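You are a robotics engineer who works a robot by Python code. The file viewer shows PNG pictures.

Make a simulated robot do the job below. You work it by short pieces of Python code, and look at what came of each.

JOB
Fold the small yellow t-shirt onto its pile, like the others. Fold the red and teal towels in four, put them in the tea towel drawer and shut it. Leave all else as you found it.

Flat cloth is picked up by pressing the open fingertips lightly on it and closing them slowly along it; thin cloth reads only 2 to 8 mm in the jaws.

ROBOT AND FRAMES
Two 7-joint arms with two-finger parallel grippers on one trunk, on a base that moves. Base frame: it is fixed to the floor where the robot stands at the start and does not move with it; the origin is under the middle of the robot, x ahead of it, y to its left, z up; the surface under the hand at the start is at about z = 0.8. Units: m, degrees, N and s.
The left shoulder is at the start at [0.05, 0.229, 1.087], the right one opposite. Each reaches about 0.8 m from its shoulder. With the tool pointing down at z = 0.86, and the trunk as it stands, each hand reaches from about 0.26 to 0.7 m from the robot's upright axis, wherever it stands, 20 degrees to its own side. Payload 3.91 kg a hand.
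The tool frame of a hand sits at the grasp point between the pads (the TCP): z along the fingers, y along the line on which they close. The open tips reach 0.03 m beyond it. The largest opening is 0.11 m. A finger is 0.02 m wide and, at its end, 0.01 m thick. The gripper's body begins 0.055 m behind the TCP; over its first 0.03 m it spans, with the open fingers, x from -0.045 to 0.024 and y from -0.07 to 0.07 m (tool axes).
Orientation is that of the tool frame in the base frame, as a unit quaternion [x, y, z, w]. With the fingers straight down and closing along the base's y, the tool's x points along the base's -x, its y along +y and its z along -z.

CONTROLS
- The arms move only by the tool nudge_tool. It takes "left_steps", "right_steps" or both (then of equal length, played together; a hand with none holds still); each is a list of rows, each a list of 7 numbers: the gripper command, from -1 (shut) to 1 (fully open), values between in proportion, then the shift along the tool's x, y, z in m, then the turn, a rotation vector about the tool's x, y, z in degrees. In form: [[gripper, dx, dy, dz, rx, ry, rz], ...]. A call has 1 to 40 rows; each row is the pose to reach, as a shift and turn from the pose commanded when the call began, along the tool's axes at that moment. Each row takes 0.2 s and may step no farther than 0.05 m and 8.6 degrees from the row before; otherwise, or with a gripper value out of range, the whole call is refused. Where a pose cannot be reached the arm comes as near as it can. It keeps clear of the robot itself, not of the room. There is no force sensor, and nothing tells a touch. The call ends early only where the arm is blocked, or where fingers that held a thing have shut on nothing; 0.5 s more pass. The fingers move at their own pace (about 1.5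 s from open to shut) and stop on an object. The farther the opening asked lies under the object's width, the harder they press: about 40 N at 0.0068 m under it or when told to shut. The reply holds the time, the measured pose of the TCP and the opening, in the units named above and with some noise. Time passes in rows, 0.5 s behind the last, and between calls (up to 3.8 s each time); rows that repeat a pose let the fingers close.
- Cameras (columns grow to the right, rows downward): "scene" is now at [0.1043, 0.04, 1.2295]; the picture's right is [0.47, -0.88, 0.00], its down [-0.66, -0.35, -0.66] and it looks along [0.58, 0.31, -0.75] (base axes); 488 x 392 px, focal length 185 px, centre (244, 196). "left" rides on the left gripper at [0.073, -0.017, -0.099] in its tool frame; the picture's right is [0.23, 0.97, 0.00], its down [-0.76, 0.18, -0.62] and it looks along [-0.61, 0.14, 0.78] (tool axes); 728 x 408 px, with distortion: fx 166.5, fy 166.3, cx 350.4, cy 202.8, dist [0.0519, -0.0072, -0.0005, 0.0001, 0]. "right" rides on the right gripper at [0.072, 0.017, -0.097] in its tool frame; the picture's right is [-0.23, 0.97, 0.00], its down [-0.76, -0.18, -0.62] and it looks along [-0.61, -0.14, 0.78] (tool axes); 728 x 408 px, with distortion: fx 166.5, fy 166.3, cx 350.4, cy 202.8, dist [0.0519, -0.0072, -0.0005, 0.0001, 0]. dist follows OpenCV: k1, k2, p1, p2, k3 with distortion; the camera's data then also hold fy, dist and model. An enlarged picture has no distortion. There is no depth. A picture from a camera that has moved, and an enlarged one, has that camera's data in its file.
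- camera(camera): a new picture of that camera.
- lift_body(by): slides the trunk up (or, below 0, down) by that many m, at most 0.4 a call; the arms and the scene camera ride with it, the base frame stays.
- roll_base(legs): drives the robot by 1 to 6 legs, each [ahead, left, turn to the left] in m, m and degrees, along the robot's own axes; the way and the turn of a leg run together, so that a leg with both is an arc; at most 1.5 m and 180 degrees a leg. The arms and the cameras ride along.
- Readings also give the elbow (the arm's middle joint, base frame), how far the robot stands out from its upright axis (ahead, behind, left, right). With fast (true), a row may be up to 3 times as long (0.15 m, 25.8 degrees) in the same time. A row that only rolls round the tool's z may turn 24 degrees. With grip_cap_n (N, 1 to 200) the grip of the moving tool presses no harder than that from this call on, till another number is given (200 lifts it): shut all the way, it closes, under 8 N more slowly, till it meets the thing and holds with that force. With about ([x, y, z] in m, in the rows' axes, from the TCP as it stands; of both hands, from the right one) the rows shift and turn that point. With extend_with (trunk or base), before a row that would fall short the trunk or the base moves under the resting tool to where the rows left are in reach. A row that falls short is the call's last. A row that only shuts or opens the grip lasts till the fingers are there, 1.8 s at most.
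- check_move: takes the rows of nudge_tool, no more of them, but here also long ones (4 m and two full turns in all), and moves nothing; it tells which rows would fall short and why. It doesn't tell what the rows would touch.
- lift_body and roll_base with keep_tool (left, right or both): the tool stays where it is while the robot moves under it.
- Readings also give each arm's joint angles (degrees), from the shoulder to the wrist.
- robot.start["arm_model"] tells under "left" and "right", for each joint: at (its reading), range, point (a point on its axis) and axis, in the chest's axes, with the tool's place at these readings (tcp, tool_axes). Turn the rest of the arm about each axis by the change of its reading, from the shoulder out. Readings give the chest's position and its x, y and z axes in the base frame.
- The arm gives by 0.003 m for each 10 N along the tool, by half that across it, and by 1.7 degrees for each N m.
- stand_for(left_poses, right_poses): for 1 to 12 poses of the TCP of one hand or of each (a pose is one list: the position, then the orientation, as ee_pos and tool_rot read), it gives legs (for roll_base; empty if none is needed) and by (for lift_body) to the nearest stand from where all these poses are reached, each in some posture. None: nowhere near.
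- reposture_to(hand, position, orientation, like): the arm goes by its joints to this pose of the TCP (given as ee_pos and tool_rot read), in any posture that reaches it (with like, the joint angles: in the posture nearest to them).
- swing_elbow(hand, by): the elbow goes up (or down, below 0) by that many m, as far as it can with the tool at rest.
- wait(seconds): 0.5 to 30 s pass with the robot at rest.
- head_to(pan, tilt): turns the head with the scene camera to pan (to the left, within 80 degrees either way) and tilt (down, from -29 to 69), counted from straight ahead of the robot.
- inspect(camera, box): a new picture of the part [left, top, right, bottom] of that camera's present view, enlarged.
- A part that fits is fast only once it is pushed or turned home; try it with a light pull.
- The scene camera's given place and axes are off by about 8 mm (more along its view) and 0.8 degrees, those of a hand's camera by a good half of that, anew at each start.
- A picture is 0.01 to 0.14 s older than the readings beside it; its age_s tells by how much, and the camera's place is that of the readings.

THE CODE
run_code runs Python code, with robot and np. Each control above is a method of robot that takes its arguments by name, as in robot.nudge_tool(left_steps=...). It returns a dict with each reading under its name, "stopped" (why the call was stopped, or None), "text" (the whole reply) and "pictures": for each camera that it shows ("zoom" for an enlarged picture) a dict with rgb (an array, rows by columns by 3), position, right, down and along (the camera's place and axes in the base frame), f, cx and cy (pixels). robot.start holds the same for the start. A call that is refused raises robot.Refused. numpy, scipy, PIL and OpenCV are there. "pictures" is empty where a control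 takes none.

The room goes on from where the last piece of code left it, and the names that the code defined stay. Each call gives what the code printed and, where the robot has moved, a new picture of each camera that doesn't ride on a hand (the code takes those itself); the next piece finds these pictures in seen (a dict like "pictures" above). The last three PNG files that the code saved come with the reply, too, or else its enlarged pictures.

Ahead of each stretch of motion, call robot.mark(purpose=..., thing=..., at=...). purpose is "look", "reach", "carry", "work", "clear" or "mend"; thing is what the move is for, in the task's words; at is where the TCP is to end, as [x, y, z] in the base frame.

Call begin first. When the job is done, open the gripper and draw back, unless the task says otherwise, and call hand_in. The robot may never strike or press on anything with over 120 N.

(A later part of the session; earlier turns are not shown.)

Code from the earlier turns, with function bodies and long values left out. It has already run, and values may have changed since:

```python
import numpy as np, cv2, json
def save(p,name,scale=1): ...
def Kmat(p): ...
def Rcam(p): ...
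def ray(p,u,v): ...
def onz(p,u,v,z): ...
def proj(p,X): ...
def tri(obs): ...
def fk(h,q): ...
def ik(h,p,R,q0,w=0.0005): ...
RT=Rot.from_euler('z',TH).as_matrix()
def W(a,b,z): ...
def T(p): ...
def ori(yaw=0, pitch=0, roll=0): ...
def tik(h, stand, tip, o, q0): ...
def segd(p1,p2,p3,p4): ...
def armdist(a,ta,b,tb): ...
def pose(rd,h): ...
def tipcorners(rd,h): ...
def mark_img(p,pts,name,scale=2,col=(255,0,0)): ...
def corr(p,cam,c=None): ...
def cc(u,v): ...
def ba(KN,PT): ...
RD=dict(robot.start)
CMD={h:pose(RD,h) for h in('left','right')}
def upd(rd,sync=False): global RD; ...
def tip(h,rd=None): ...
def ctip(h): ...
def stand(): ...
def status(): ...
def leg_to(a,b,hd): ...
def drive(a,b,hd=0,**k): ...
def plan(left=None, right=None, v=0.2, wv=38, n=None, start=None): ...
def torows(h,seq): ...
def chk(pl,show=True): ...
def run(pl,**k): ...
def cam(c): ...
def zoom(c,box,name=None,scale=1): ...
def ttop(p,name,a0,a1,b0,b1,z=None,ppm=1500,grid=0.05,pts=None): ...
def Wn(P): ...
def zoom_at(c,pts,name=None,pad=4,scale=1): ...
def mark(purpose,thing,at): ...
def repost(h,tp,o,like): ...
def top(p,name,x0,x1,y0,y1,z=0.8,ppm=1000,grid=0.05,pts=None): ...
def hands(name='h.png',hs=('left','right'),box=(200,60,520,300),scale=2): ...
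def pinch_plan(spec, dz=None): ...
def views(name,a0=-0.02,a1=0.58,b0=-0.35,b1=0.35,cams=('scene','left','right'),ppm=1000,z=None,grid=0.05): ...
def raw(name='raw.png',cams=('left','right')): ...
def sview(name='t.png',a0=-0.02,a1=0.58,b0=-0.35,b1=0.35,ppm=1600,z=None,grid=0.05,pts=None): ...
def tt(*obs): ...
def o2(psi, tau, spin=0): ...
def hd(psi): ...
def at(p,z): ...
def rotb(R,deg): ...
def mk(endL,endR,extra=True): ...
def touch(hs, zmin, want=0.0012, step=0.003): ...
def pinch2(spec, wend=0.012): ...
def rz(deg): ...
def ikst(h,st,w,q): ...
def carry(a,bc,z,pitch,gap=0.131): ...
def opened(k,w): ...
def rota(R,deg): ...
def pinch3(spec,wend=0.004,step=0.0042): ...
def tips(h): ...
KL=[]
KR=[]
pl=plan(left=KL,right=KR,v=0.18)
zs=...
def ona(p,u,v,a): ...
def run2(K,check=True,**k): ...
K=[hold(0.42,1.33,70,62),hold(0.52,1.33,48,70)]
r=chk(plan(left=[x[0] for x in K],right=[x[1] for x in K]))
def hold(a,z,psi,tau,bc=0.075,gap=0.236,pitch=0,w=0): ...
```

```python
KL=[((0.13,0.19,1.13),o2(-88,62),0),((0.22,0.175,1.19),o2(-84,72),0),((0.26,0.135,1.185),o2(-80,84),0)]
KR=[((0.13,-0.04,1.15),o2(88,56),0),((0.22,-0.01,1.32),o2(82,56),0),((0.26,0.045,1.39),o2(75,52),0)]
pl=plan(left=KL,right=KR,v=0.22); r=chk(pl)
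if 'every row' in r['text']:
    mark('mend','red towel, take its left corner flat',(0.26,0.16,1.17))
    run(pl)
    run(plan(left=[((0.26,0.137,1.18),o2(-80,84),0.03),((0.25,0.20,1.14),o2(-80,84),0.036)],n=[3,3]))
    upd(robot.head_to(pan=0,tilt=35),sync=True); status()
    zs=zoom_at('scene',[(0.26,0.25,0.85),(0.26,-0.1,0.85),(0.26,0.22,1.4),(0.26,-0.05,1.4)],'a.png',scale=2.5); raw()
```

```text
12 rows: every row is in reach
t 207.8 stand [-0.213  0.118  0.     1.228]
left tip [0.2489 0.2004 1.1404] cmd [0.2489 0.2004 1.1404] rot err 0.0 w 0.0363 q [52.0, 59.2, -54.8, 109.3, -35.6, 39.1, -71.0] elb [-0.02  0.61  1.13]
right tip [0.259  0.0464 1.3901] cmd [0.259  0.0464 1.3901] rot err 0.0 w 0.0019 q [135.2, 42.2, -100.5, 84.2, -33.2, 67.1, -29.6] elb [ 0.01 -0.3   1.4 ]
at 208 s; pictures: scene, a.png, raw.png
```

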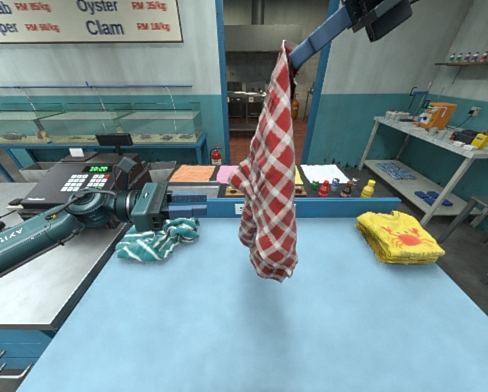

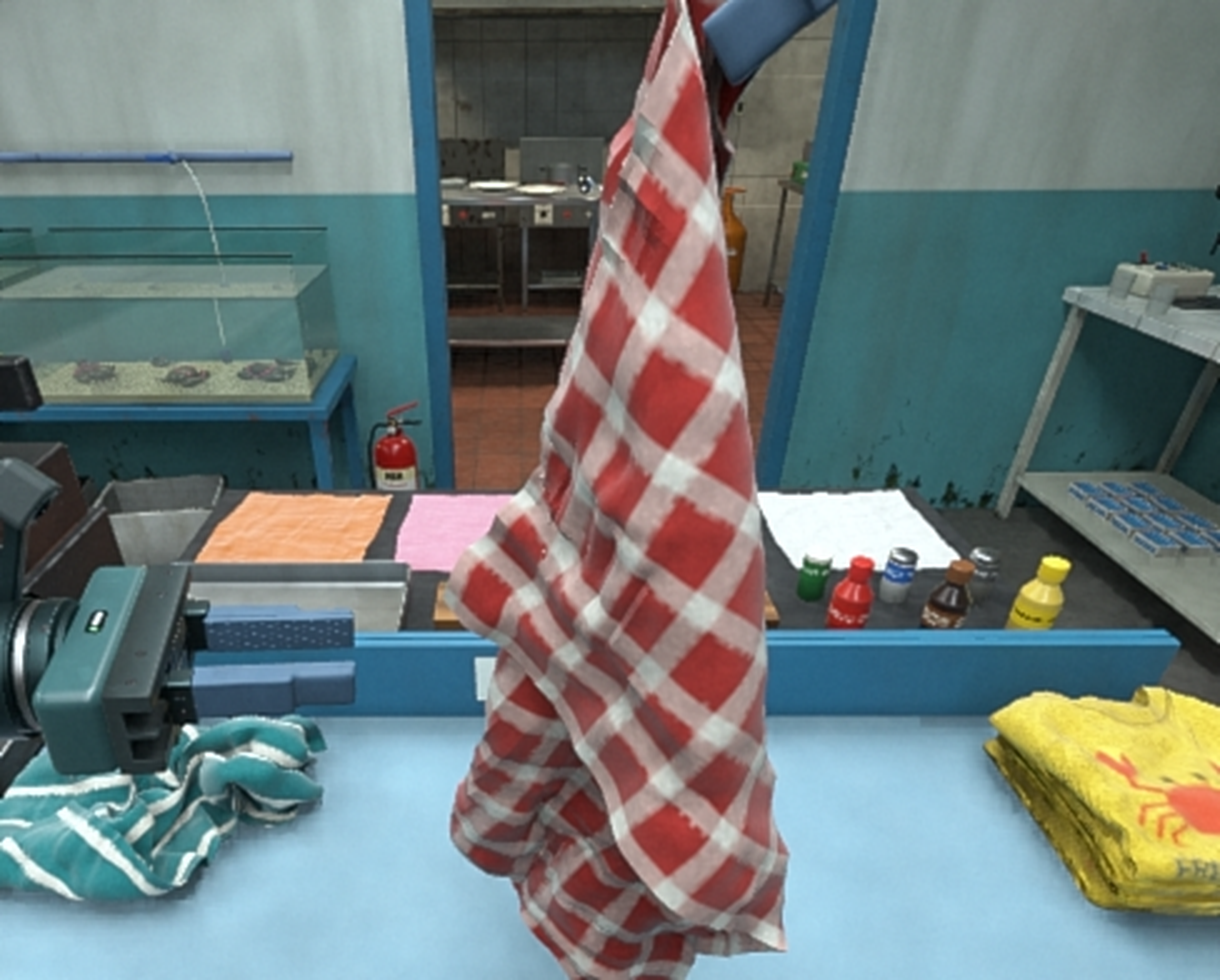

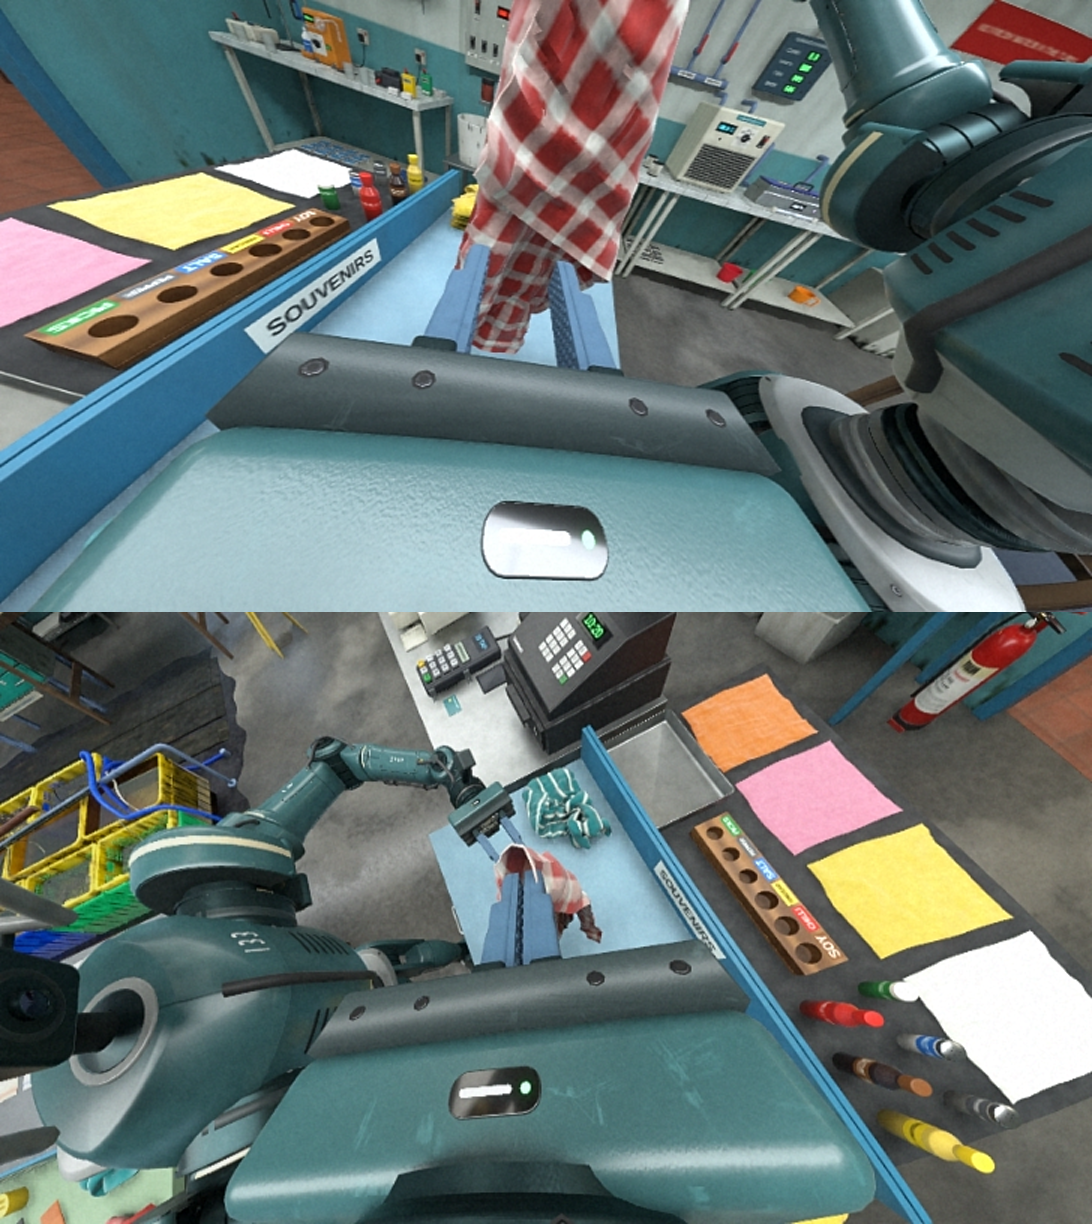

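```python
zs=zoom('scene',[215,150,275,200],'a.png',2); za=zoom('left',(280,60,440,200),'b.png',1.7); zb=zoom('right',(320,140,420,240),'c.png',1.4)
```

```text
at 213 s; pictures: a.png, b.png, c.png
```

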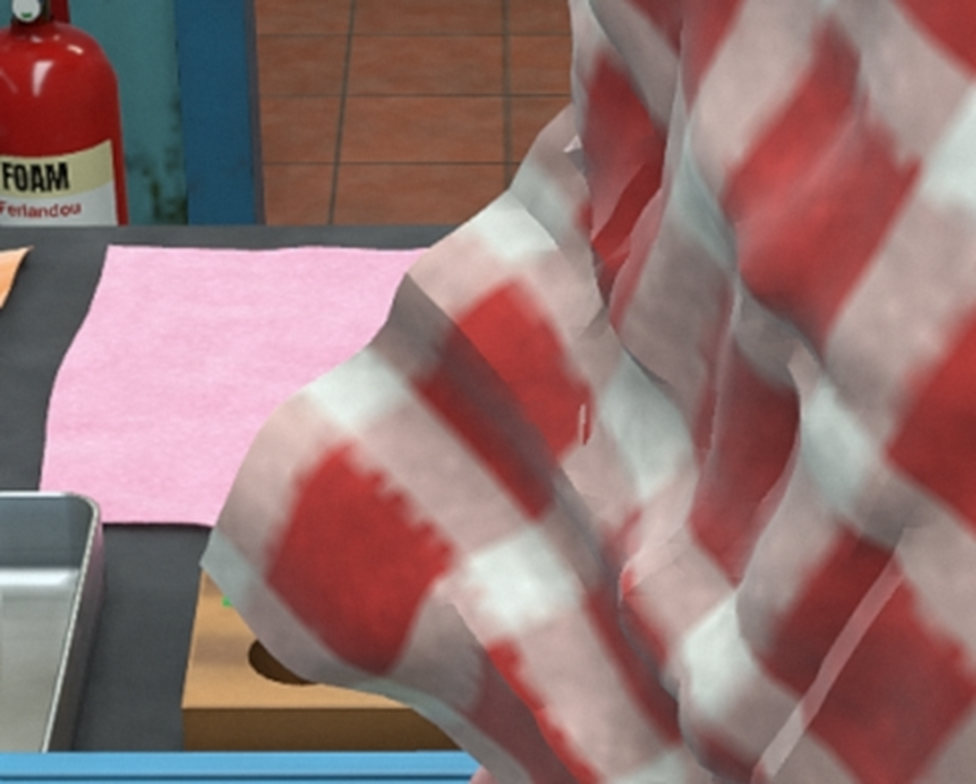

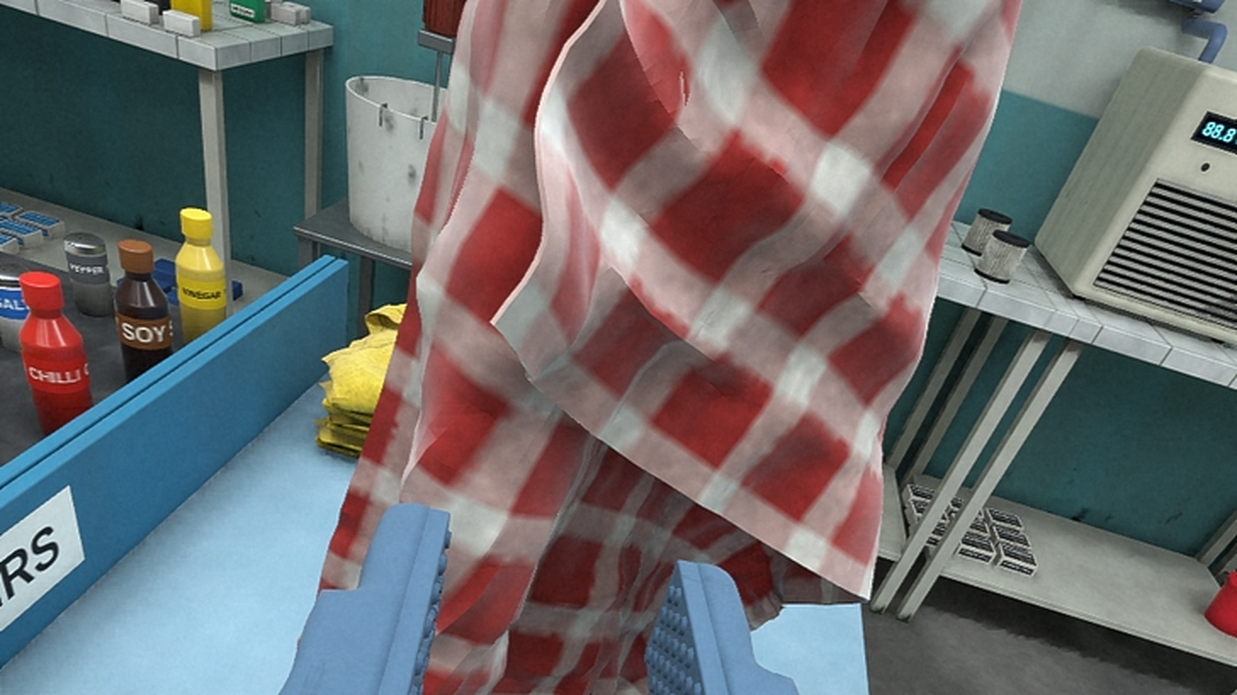

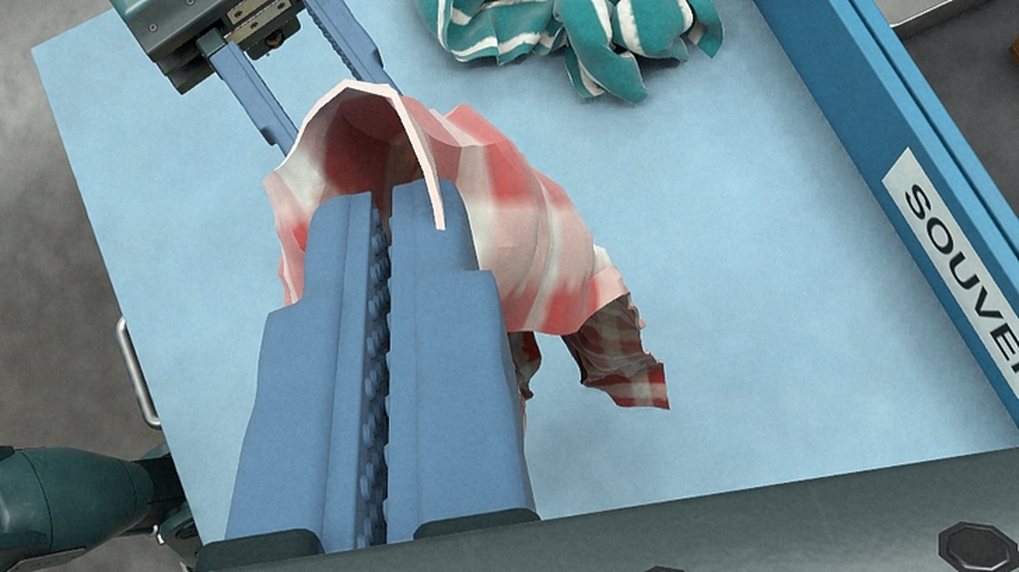

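```python
c,e=tt((zs,203/2,565/2),(za,492/1.7,322/1.7)); print('corner',c,e)
p1,e=tt((zs,335/2,368/2),(za,536/1.7,125/1.7)); print('top edge',p1,e)
p2,e=tt((zs,450/2,730/2),(za,615/1.7,447/1.7)); print('side edge',p2,e)
p3,e=tt((zs,525/2,580/2),(za,622/1.7,235/1.7)); print('diag',p3,e)
u=(p1-c)/np.linalg.norm(p1-c); v=(p3-c)/np.linalg.norm(p3-c); n_=np.cross(u,v); n_/=np.linalg.norm(n_); print(u.round(2),v.round(2),n_.round(2))
```

```text
corner [0.2764 0.1565 1.1646] [0.0044, 0.0044]
top edge [0.2785 0.1367 1.1938] [0.0051, 0.0051]
side edge [0.2536 0.1257 1.142 ] [0.0136, 0.0136]
diag [0.26   0.1112 1.1731] [0.0038, 0.0038]
[ 0.06 -0.56  0.83] [-0.34 -0.93  0.17] [ 0.87 -0.37 -0.32]
at 213 s; pictures: none, as the robot has not moved
```

```python
zq=zoom('scene',[175,165,250,225]); mark_img(zq,tips('left'),'a.png',2); print((proj(zq,tips('left'))*2).round())
zl_=zoom('left',(280,130,420,230)); mark_img(zl_,tips('left'),'b.png',1.7); print((proj(zl_,tips('left'))*1.7).round())
```

```text
[[400. 530.]
 [401. 628.]
 [399. 401.]
 [400. 495.]]
[[760. 283.]
 [713. 418.]
 [457. 217.]
 [434. 363.]]
at 213 s; pictures: a.png, b.png
```

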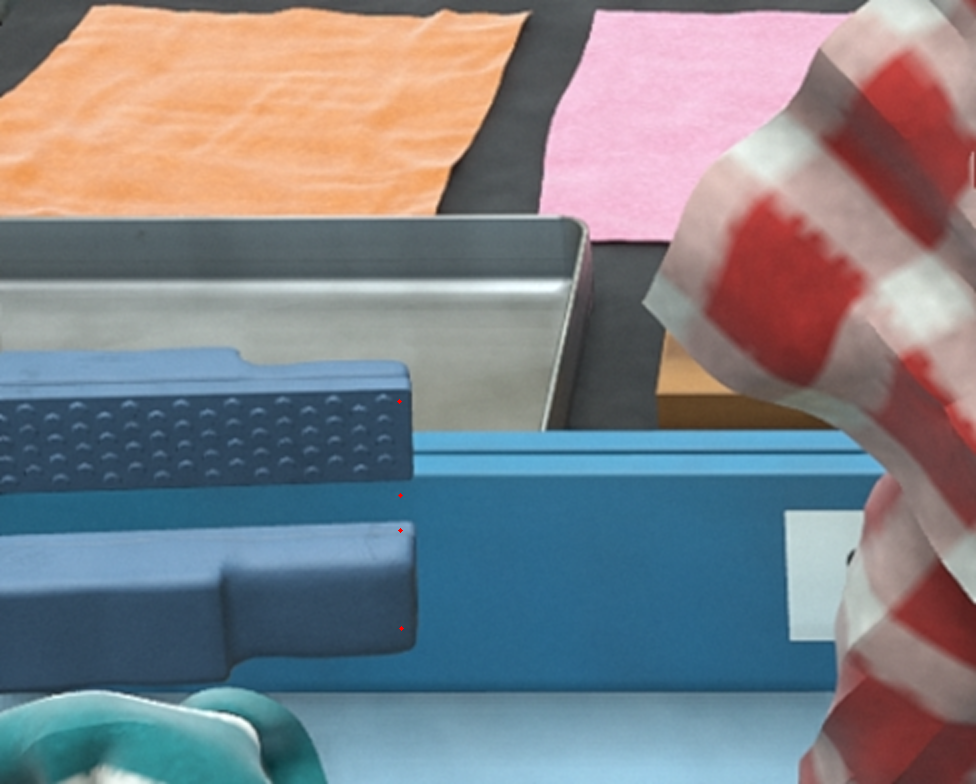

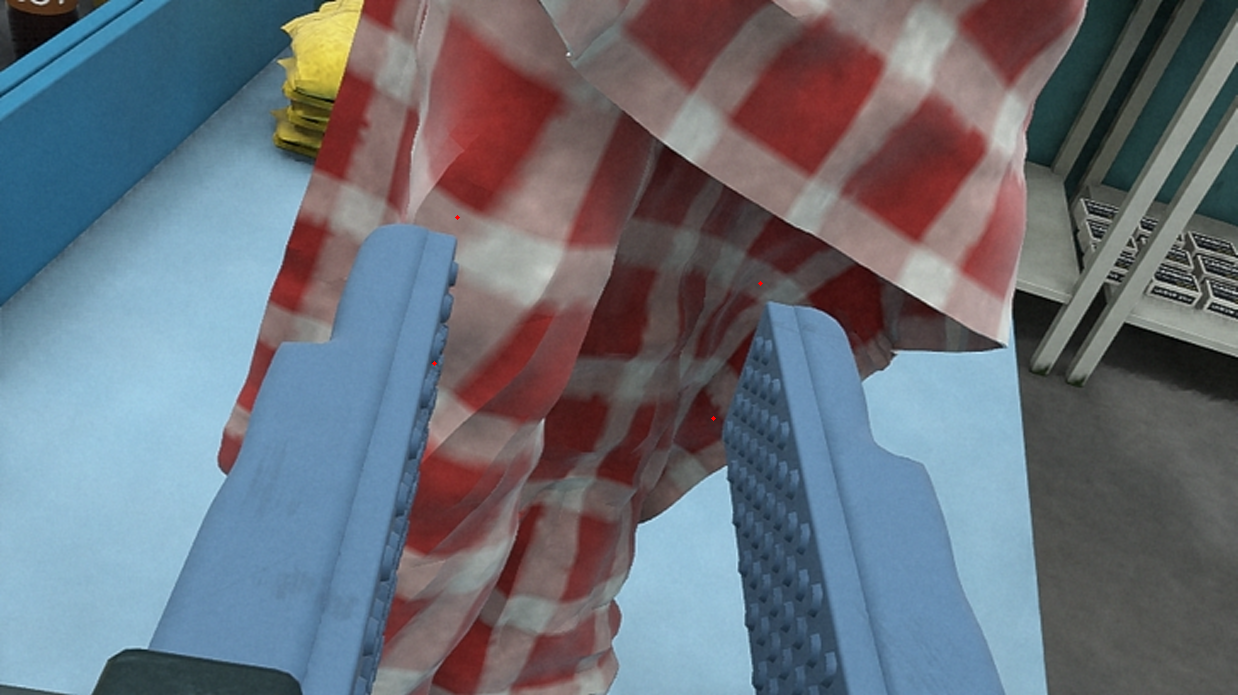

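```python
oG=o2(-98,88); dirG=RT.T@oG[:,2]; tg=np.array([0.271,0.134,1.167])
pl=plan(left=[(tg-0.045*dirG,oG,0.036),(tg,oG,0.036)],v=[0.1,0.08]); r=chk(pl)
if 'every row' in r['text']:
    run(pl); zoom('left',(250,90,450,240),'c.png',1.5); zs=zoom_at('scene',[tg+[0,0.09,0.06],tg+[0,-0.06,-0.05]],'a.png',scale=2)
```

```text
6 rows: every row is in reach
at 215 s; pictures: scene, c.png, a.png
```

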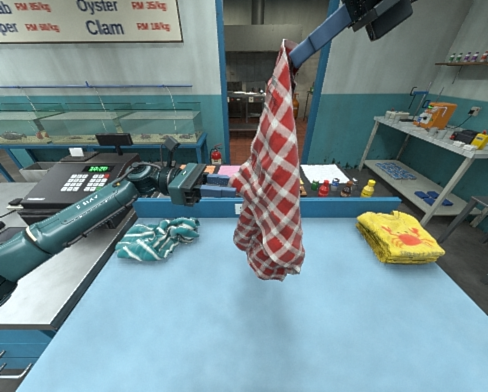

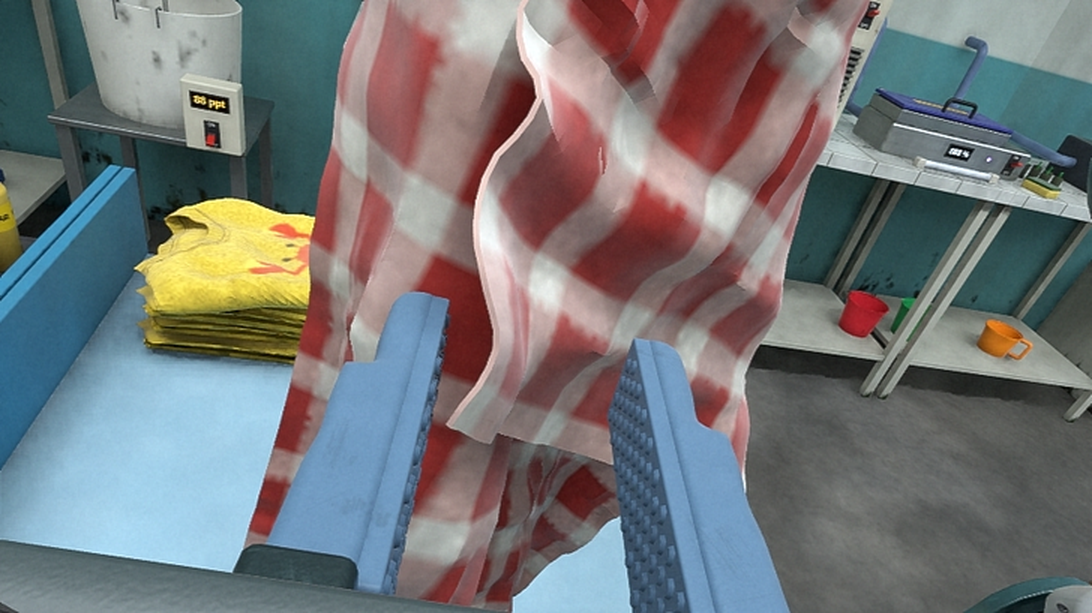

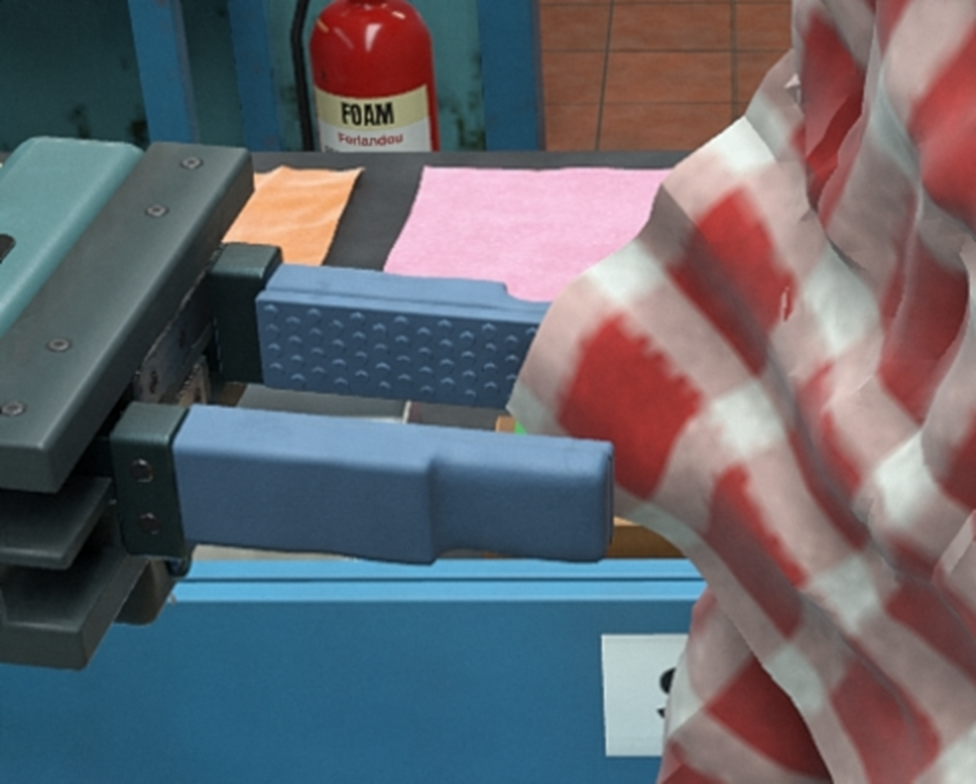

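```python
tg=tg+0.007*dirG+[0.002,0,0]
run(plan(left=[(tg,oG,0.03),(tg,oG,0.014),(tg,oG,0.0)],n=[1,2,1]))
if RD['left_gripper_width']>0.006: run({'left':[(CMD['left'][0],CMD['left'][1],0.0)]})
print(RD['left_gripper_width'],np.linalg.norm(tip('left')-tip('right')))
KL=[];KR=[]
for ang,cb,cz,g,oL_,oR_ in [(45,0.085,1.29,0.245,o2(-92,74),o2(80,54)),(20,0.075,1.31,0.258,o2(-90,62),o2(85,54)),(0,0.065,1.32,0.266,o2(-88,54),o2(88,54))]:
    d=np.array([0,np.cos(np.radians(ang)),-np.sin(np.radians(ang))])*g/2; c=np.array([0.255,cb,cz])
    KL.append((c+d,oL_,0));KR.append((c-d,oR_,0))
pl=plan(left=KL,right=KR,v=0.18); r=chk(pl)
if 'every row' in r['text'] and RD['left_gripper_width']>0.001:
    mark('work','red towel, spread it',(0.255,0.2,1.34))
    run(pl); status(); zs=zoom_at('scene',[(0.255,0.28,0.78),(0.255,-0.15,0.78),(0.255,0.25,1.36),(0.255,-0.12,1.36)],'a.png',scale=2.5); raw()
```

```text
0.0019 0.23807500506319307
7 rows: every row is in reach
t 219.4 stand [-0.213  0.118  0.     1.227]
left tip [0.255  0.198  1.3199] cmd [0.255 0.198 1.32 ] rot err 0.3 w 0.0019 q [101.9, 43.8, -65.3, 87.7, -49.8, 78.2, -33.1] elb [0.07 0.55 1.28]
right tip [ 0.2543 -0.0688  1.3198] cmd [ 0.255 -0.068  1.32 ] rot err 0.3 w 0.0019 q [124.1, 56.5, -98.4, 82.2, -28.2, 81.4, -54.2] elb [-0.   -0.36  1.33]
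at 220 s; pictures: scene, a.png, raw.png
```

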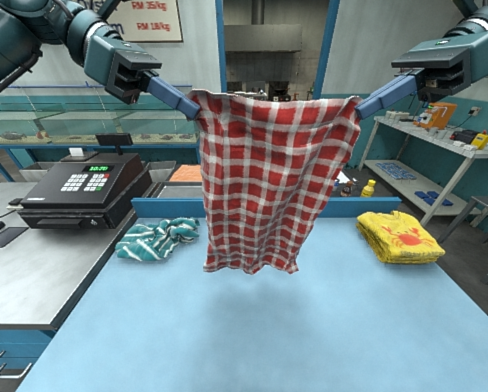

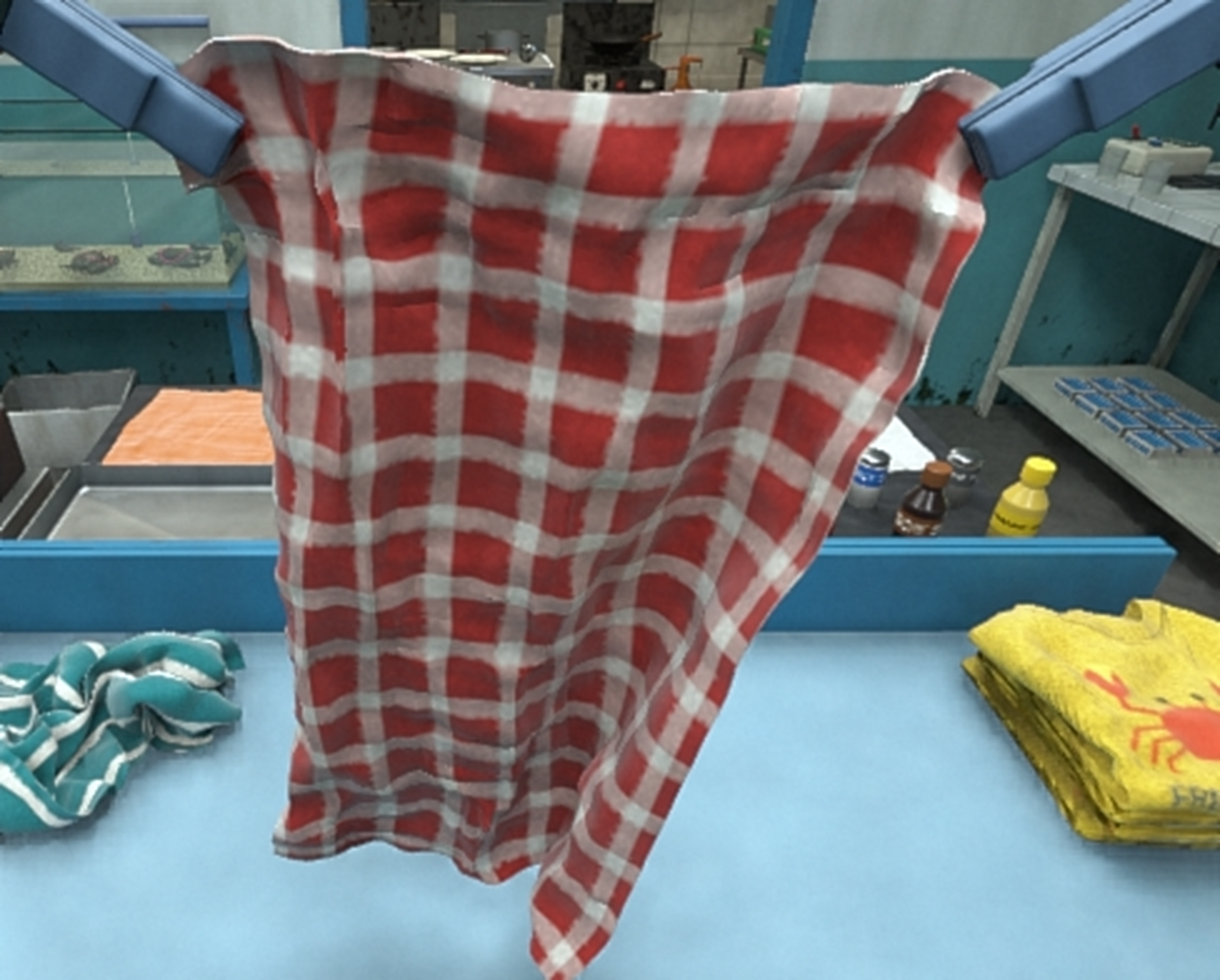

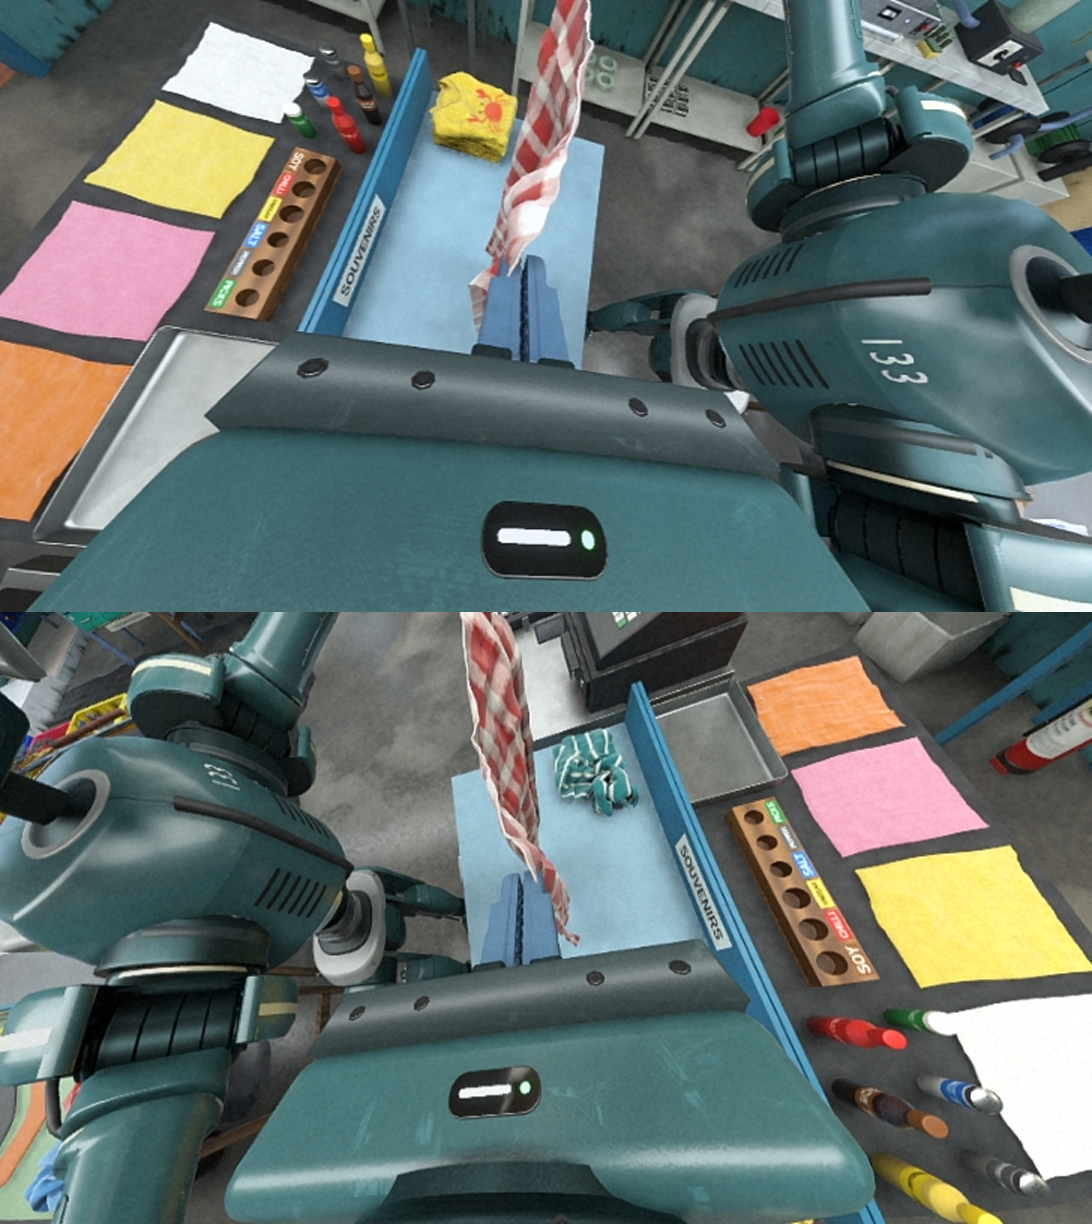

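```python
def hold(a,z,psi,tau,bc=0.08,gap=0.276,pitch=0,w=0):
    return ((a,bc+gap/2,z),rotb(o2(-psi,tau),pitch),w),((a,bc-gap/2,z),rotb(o2(psi,tau),pitch),w)
mark('work','red towel, draw it flat onto the table',(0.41,0.22,1.02))
drive(-0.325,0.08,0); upd(robot.head_to(pan=0,tilt=50),sync=True)
ok=run2([hold(0.03,1.31,88,54),hold(-0.045,1.28,88,54),hold(-0.05,1.17,88,54),hold(-0.04,1.04,88,54)],v=[0.15,0.12,0.16,0.2])
status(); raw()
```

```text
17 rows: every row is in reach
t 227.5 stand [-0.326  0.079  0.1    1.227]
left tip [-0.0391  0.2178  1.0402] cmd [-0.04   0.218  1.04 ] rot err 0.1 w 0.0019 q [61.9, 86.9, -75.5, 138.8, -57.5, 43.0, -57.9] elb [-0.24  0.62  1.21]
right tip [-0.0398 -0.0569  1.041 ] cmd [-0.04  -0.058  1.04 ] rot err 0.2 w 0.0019 q [99.3, 87.7, -113.7, 139.1, -55.5, 41.7, -59.7] elb [-0.24 -0.46  1.22]
at 228 s; pictures: scene, raw.png
```

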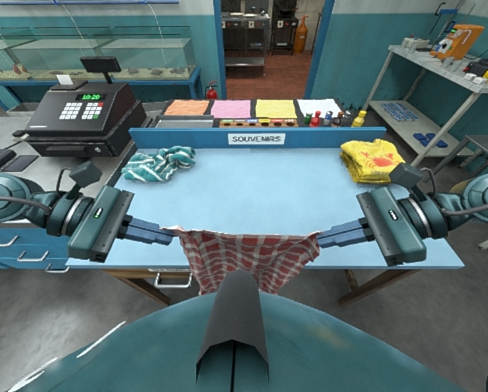

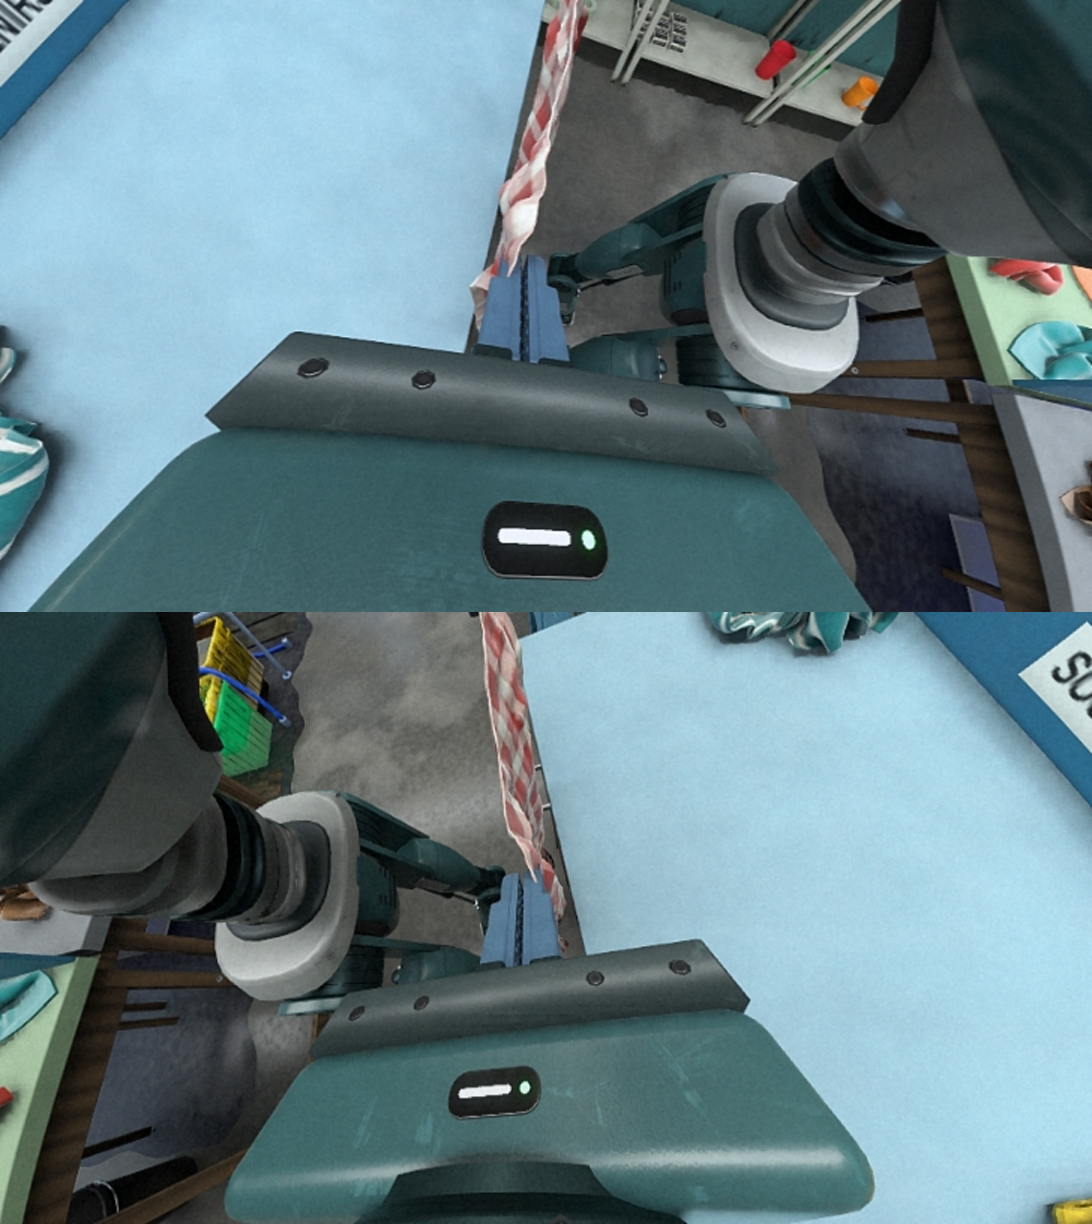

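```python
import inspect
status()
```

```text
t 227.5 stand [-0.326  0.079  0.1    1.227]
left tip [-0.0391  0.2178  1.0402] cmd [-0.04   0.218  1.04 ] rot err 0.1 w 0.0019 q [61.9, 86.9, -75.5, 138.8, -57.5, 43.0, -57.9] elb [-0.24  0.62  1.21]
right tip [-0.0398 -0.0569  1.041 ] cmd [-0.04  -0.058  1.04 ] rot err 0.2 w 0.0019 q [99.3, 87.7, -113.7, 139.1, -55.5, 41.7, -59.7] elb [-0.24 -0.46  1.22]
at 228 s; pictures: none, as the robot has not moved
```

```python
p=cam('scene'); save(p,'s.png',2)
raw()
```

```text
at 229 s; pictures: s.png, raw.png
```

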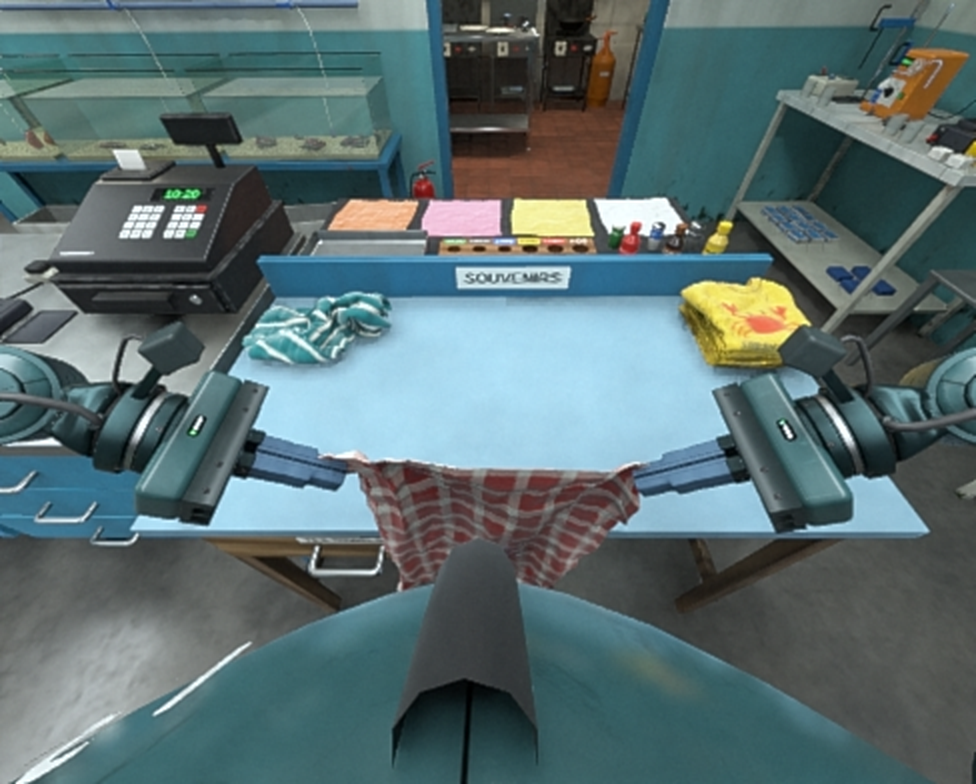

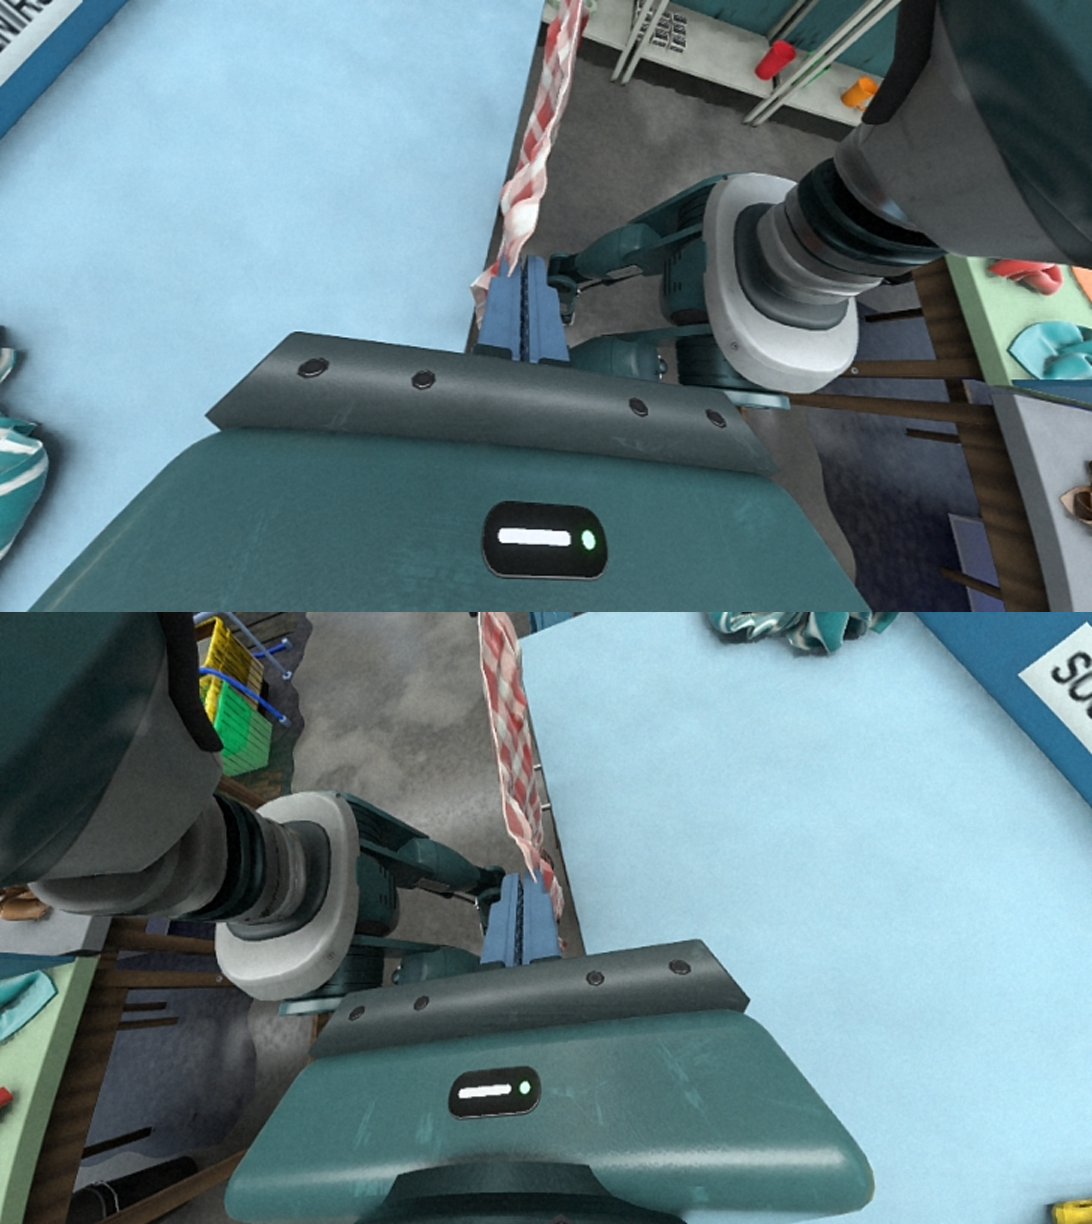

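```python
mark('work','red towel, draw flat onto the table',(0.41,0.08,1.0))
K=[hold(0.06,1.0,86,52),hold(0.20,0.975,80,50),hold(0.315,0.975,75,48)]
pl=plan(left=[x[0] for x in K],right=[x[1] for x in K],v=0.14); r=chk(pl)
```

```text
15 rows: every row is in reach
at 229 s; pictures: scene
```

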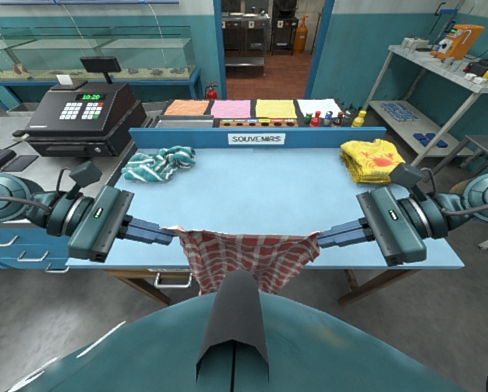

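```python
run(pl); status()
p=zoom_at('scene',[(-0.05,-0.2,0.8),(-0.05,0.35,0.8),(0.4,-0.2,1.0),(0.4,0.35,1.0)],'z.png',pad=10)
raw()
```

```text
t 233.6 stand [-0.326  0.079  0.1    1.227]
left tip [0.3159 0.2177 0.9746] cmd [0.315 0.218 0.975] rot err 0.3 w 0.0019 q [72.3, 32.1, -74.6, 53.7, -61.7, 61.6, -68.3] elb [-0.01  0.46  1.15]
right tip [ 0.3153 -0.0573  0.9751] cmd [ 0.315 -0.058  0.975] rot err 0.2 w 0.0019 q [84.9, 33.3, -102.7, 54.6, -35.9, 53.1, -76.7] elb [-0.01 -0.3   1.2 ]
at 234 s; pictures: scene, z.png, raw.png
```

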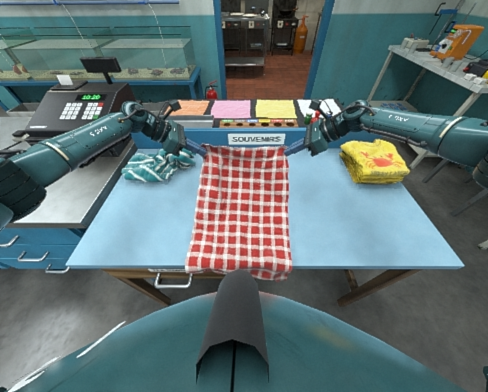

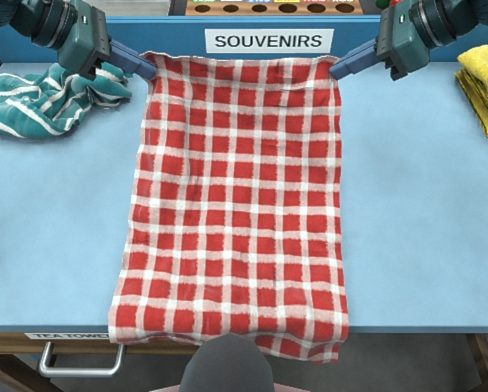

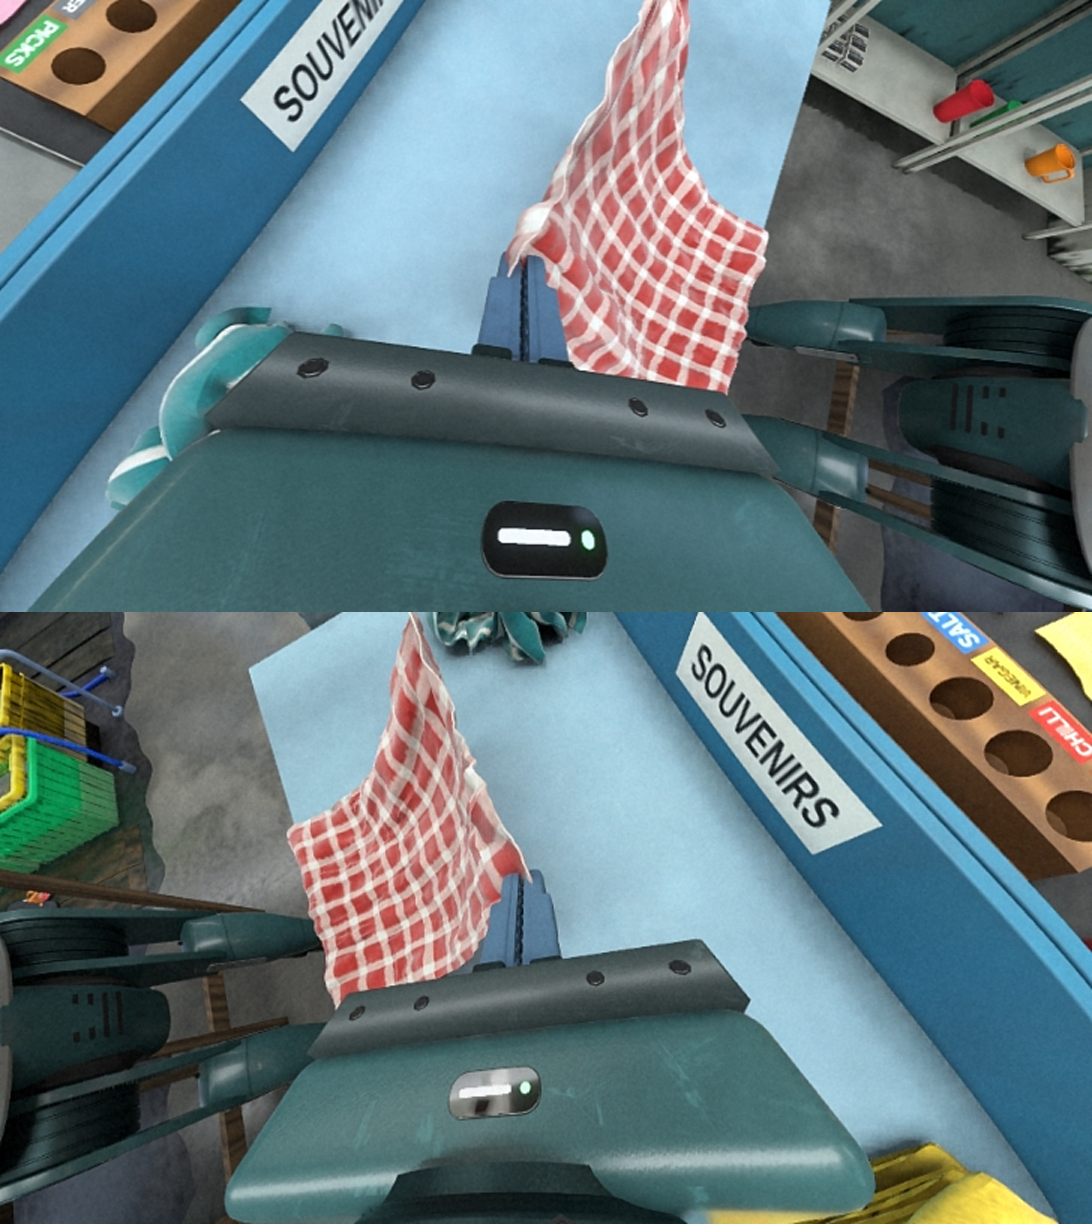

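```python
p=zoom_at('scene',[(-0.03,-0.12,0.7),(-0.03,0.28,0.7),(0.1,-0.12,0.8),(0.1,0.28,0.8)],'z.png',pad=2,scale=2)
print(p['rgb'].shape)
sview('t.png',a0=-0.1,a1=0.35,b0=-0.2,b1=0.35,ppm=1600)
```

```text
(392, 488, 3)
at 234 s; pictures: z.png, t.png
```

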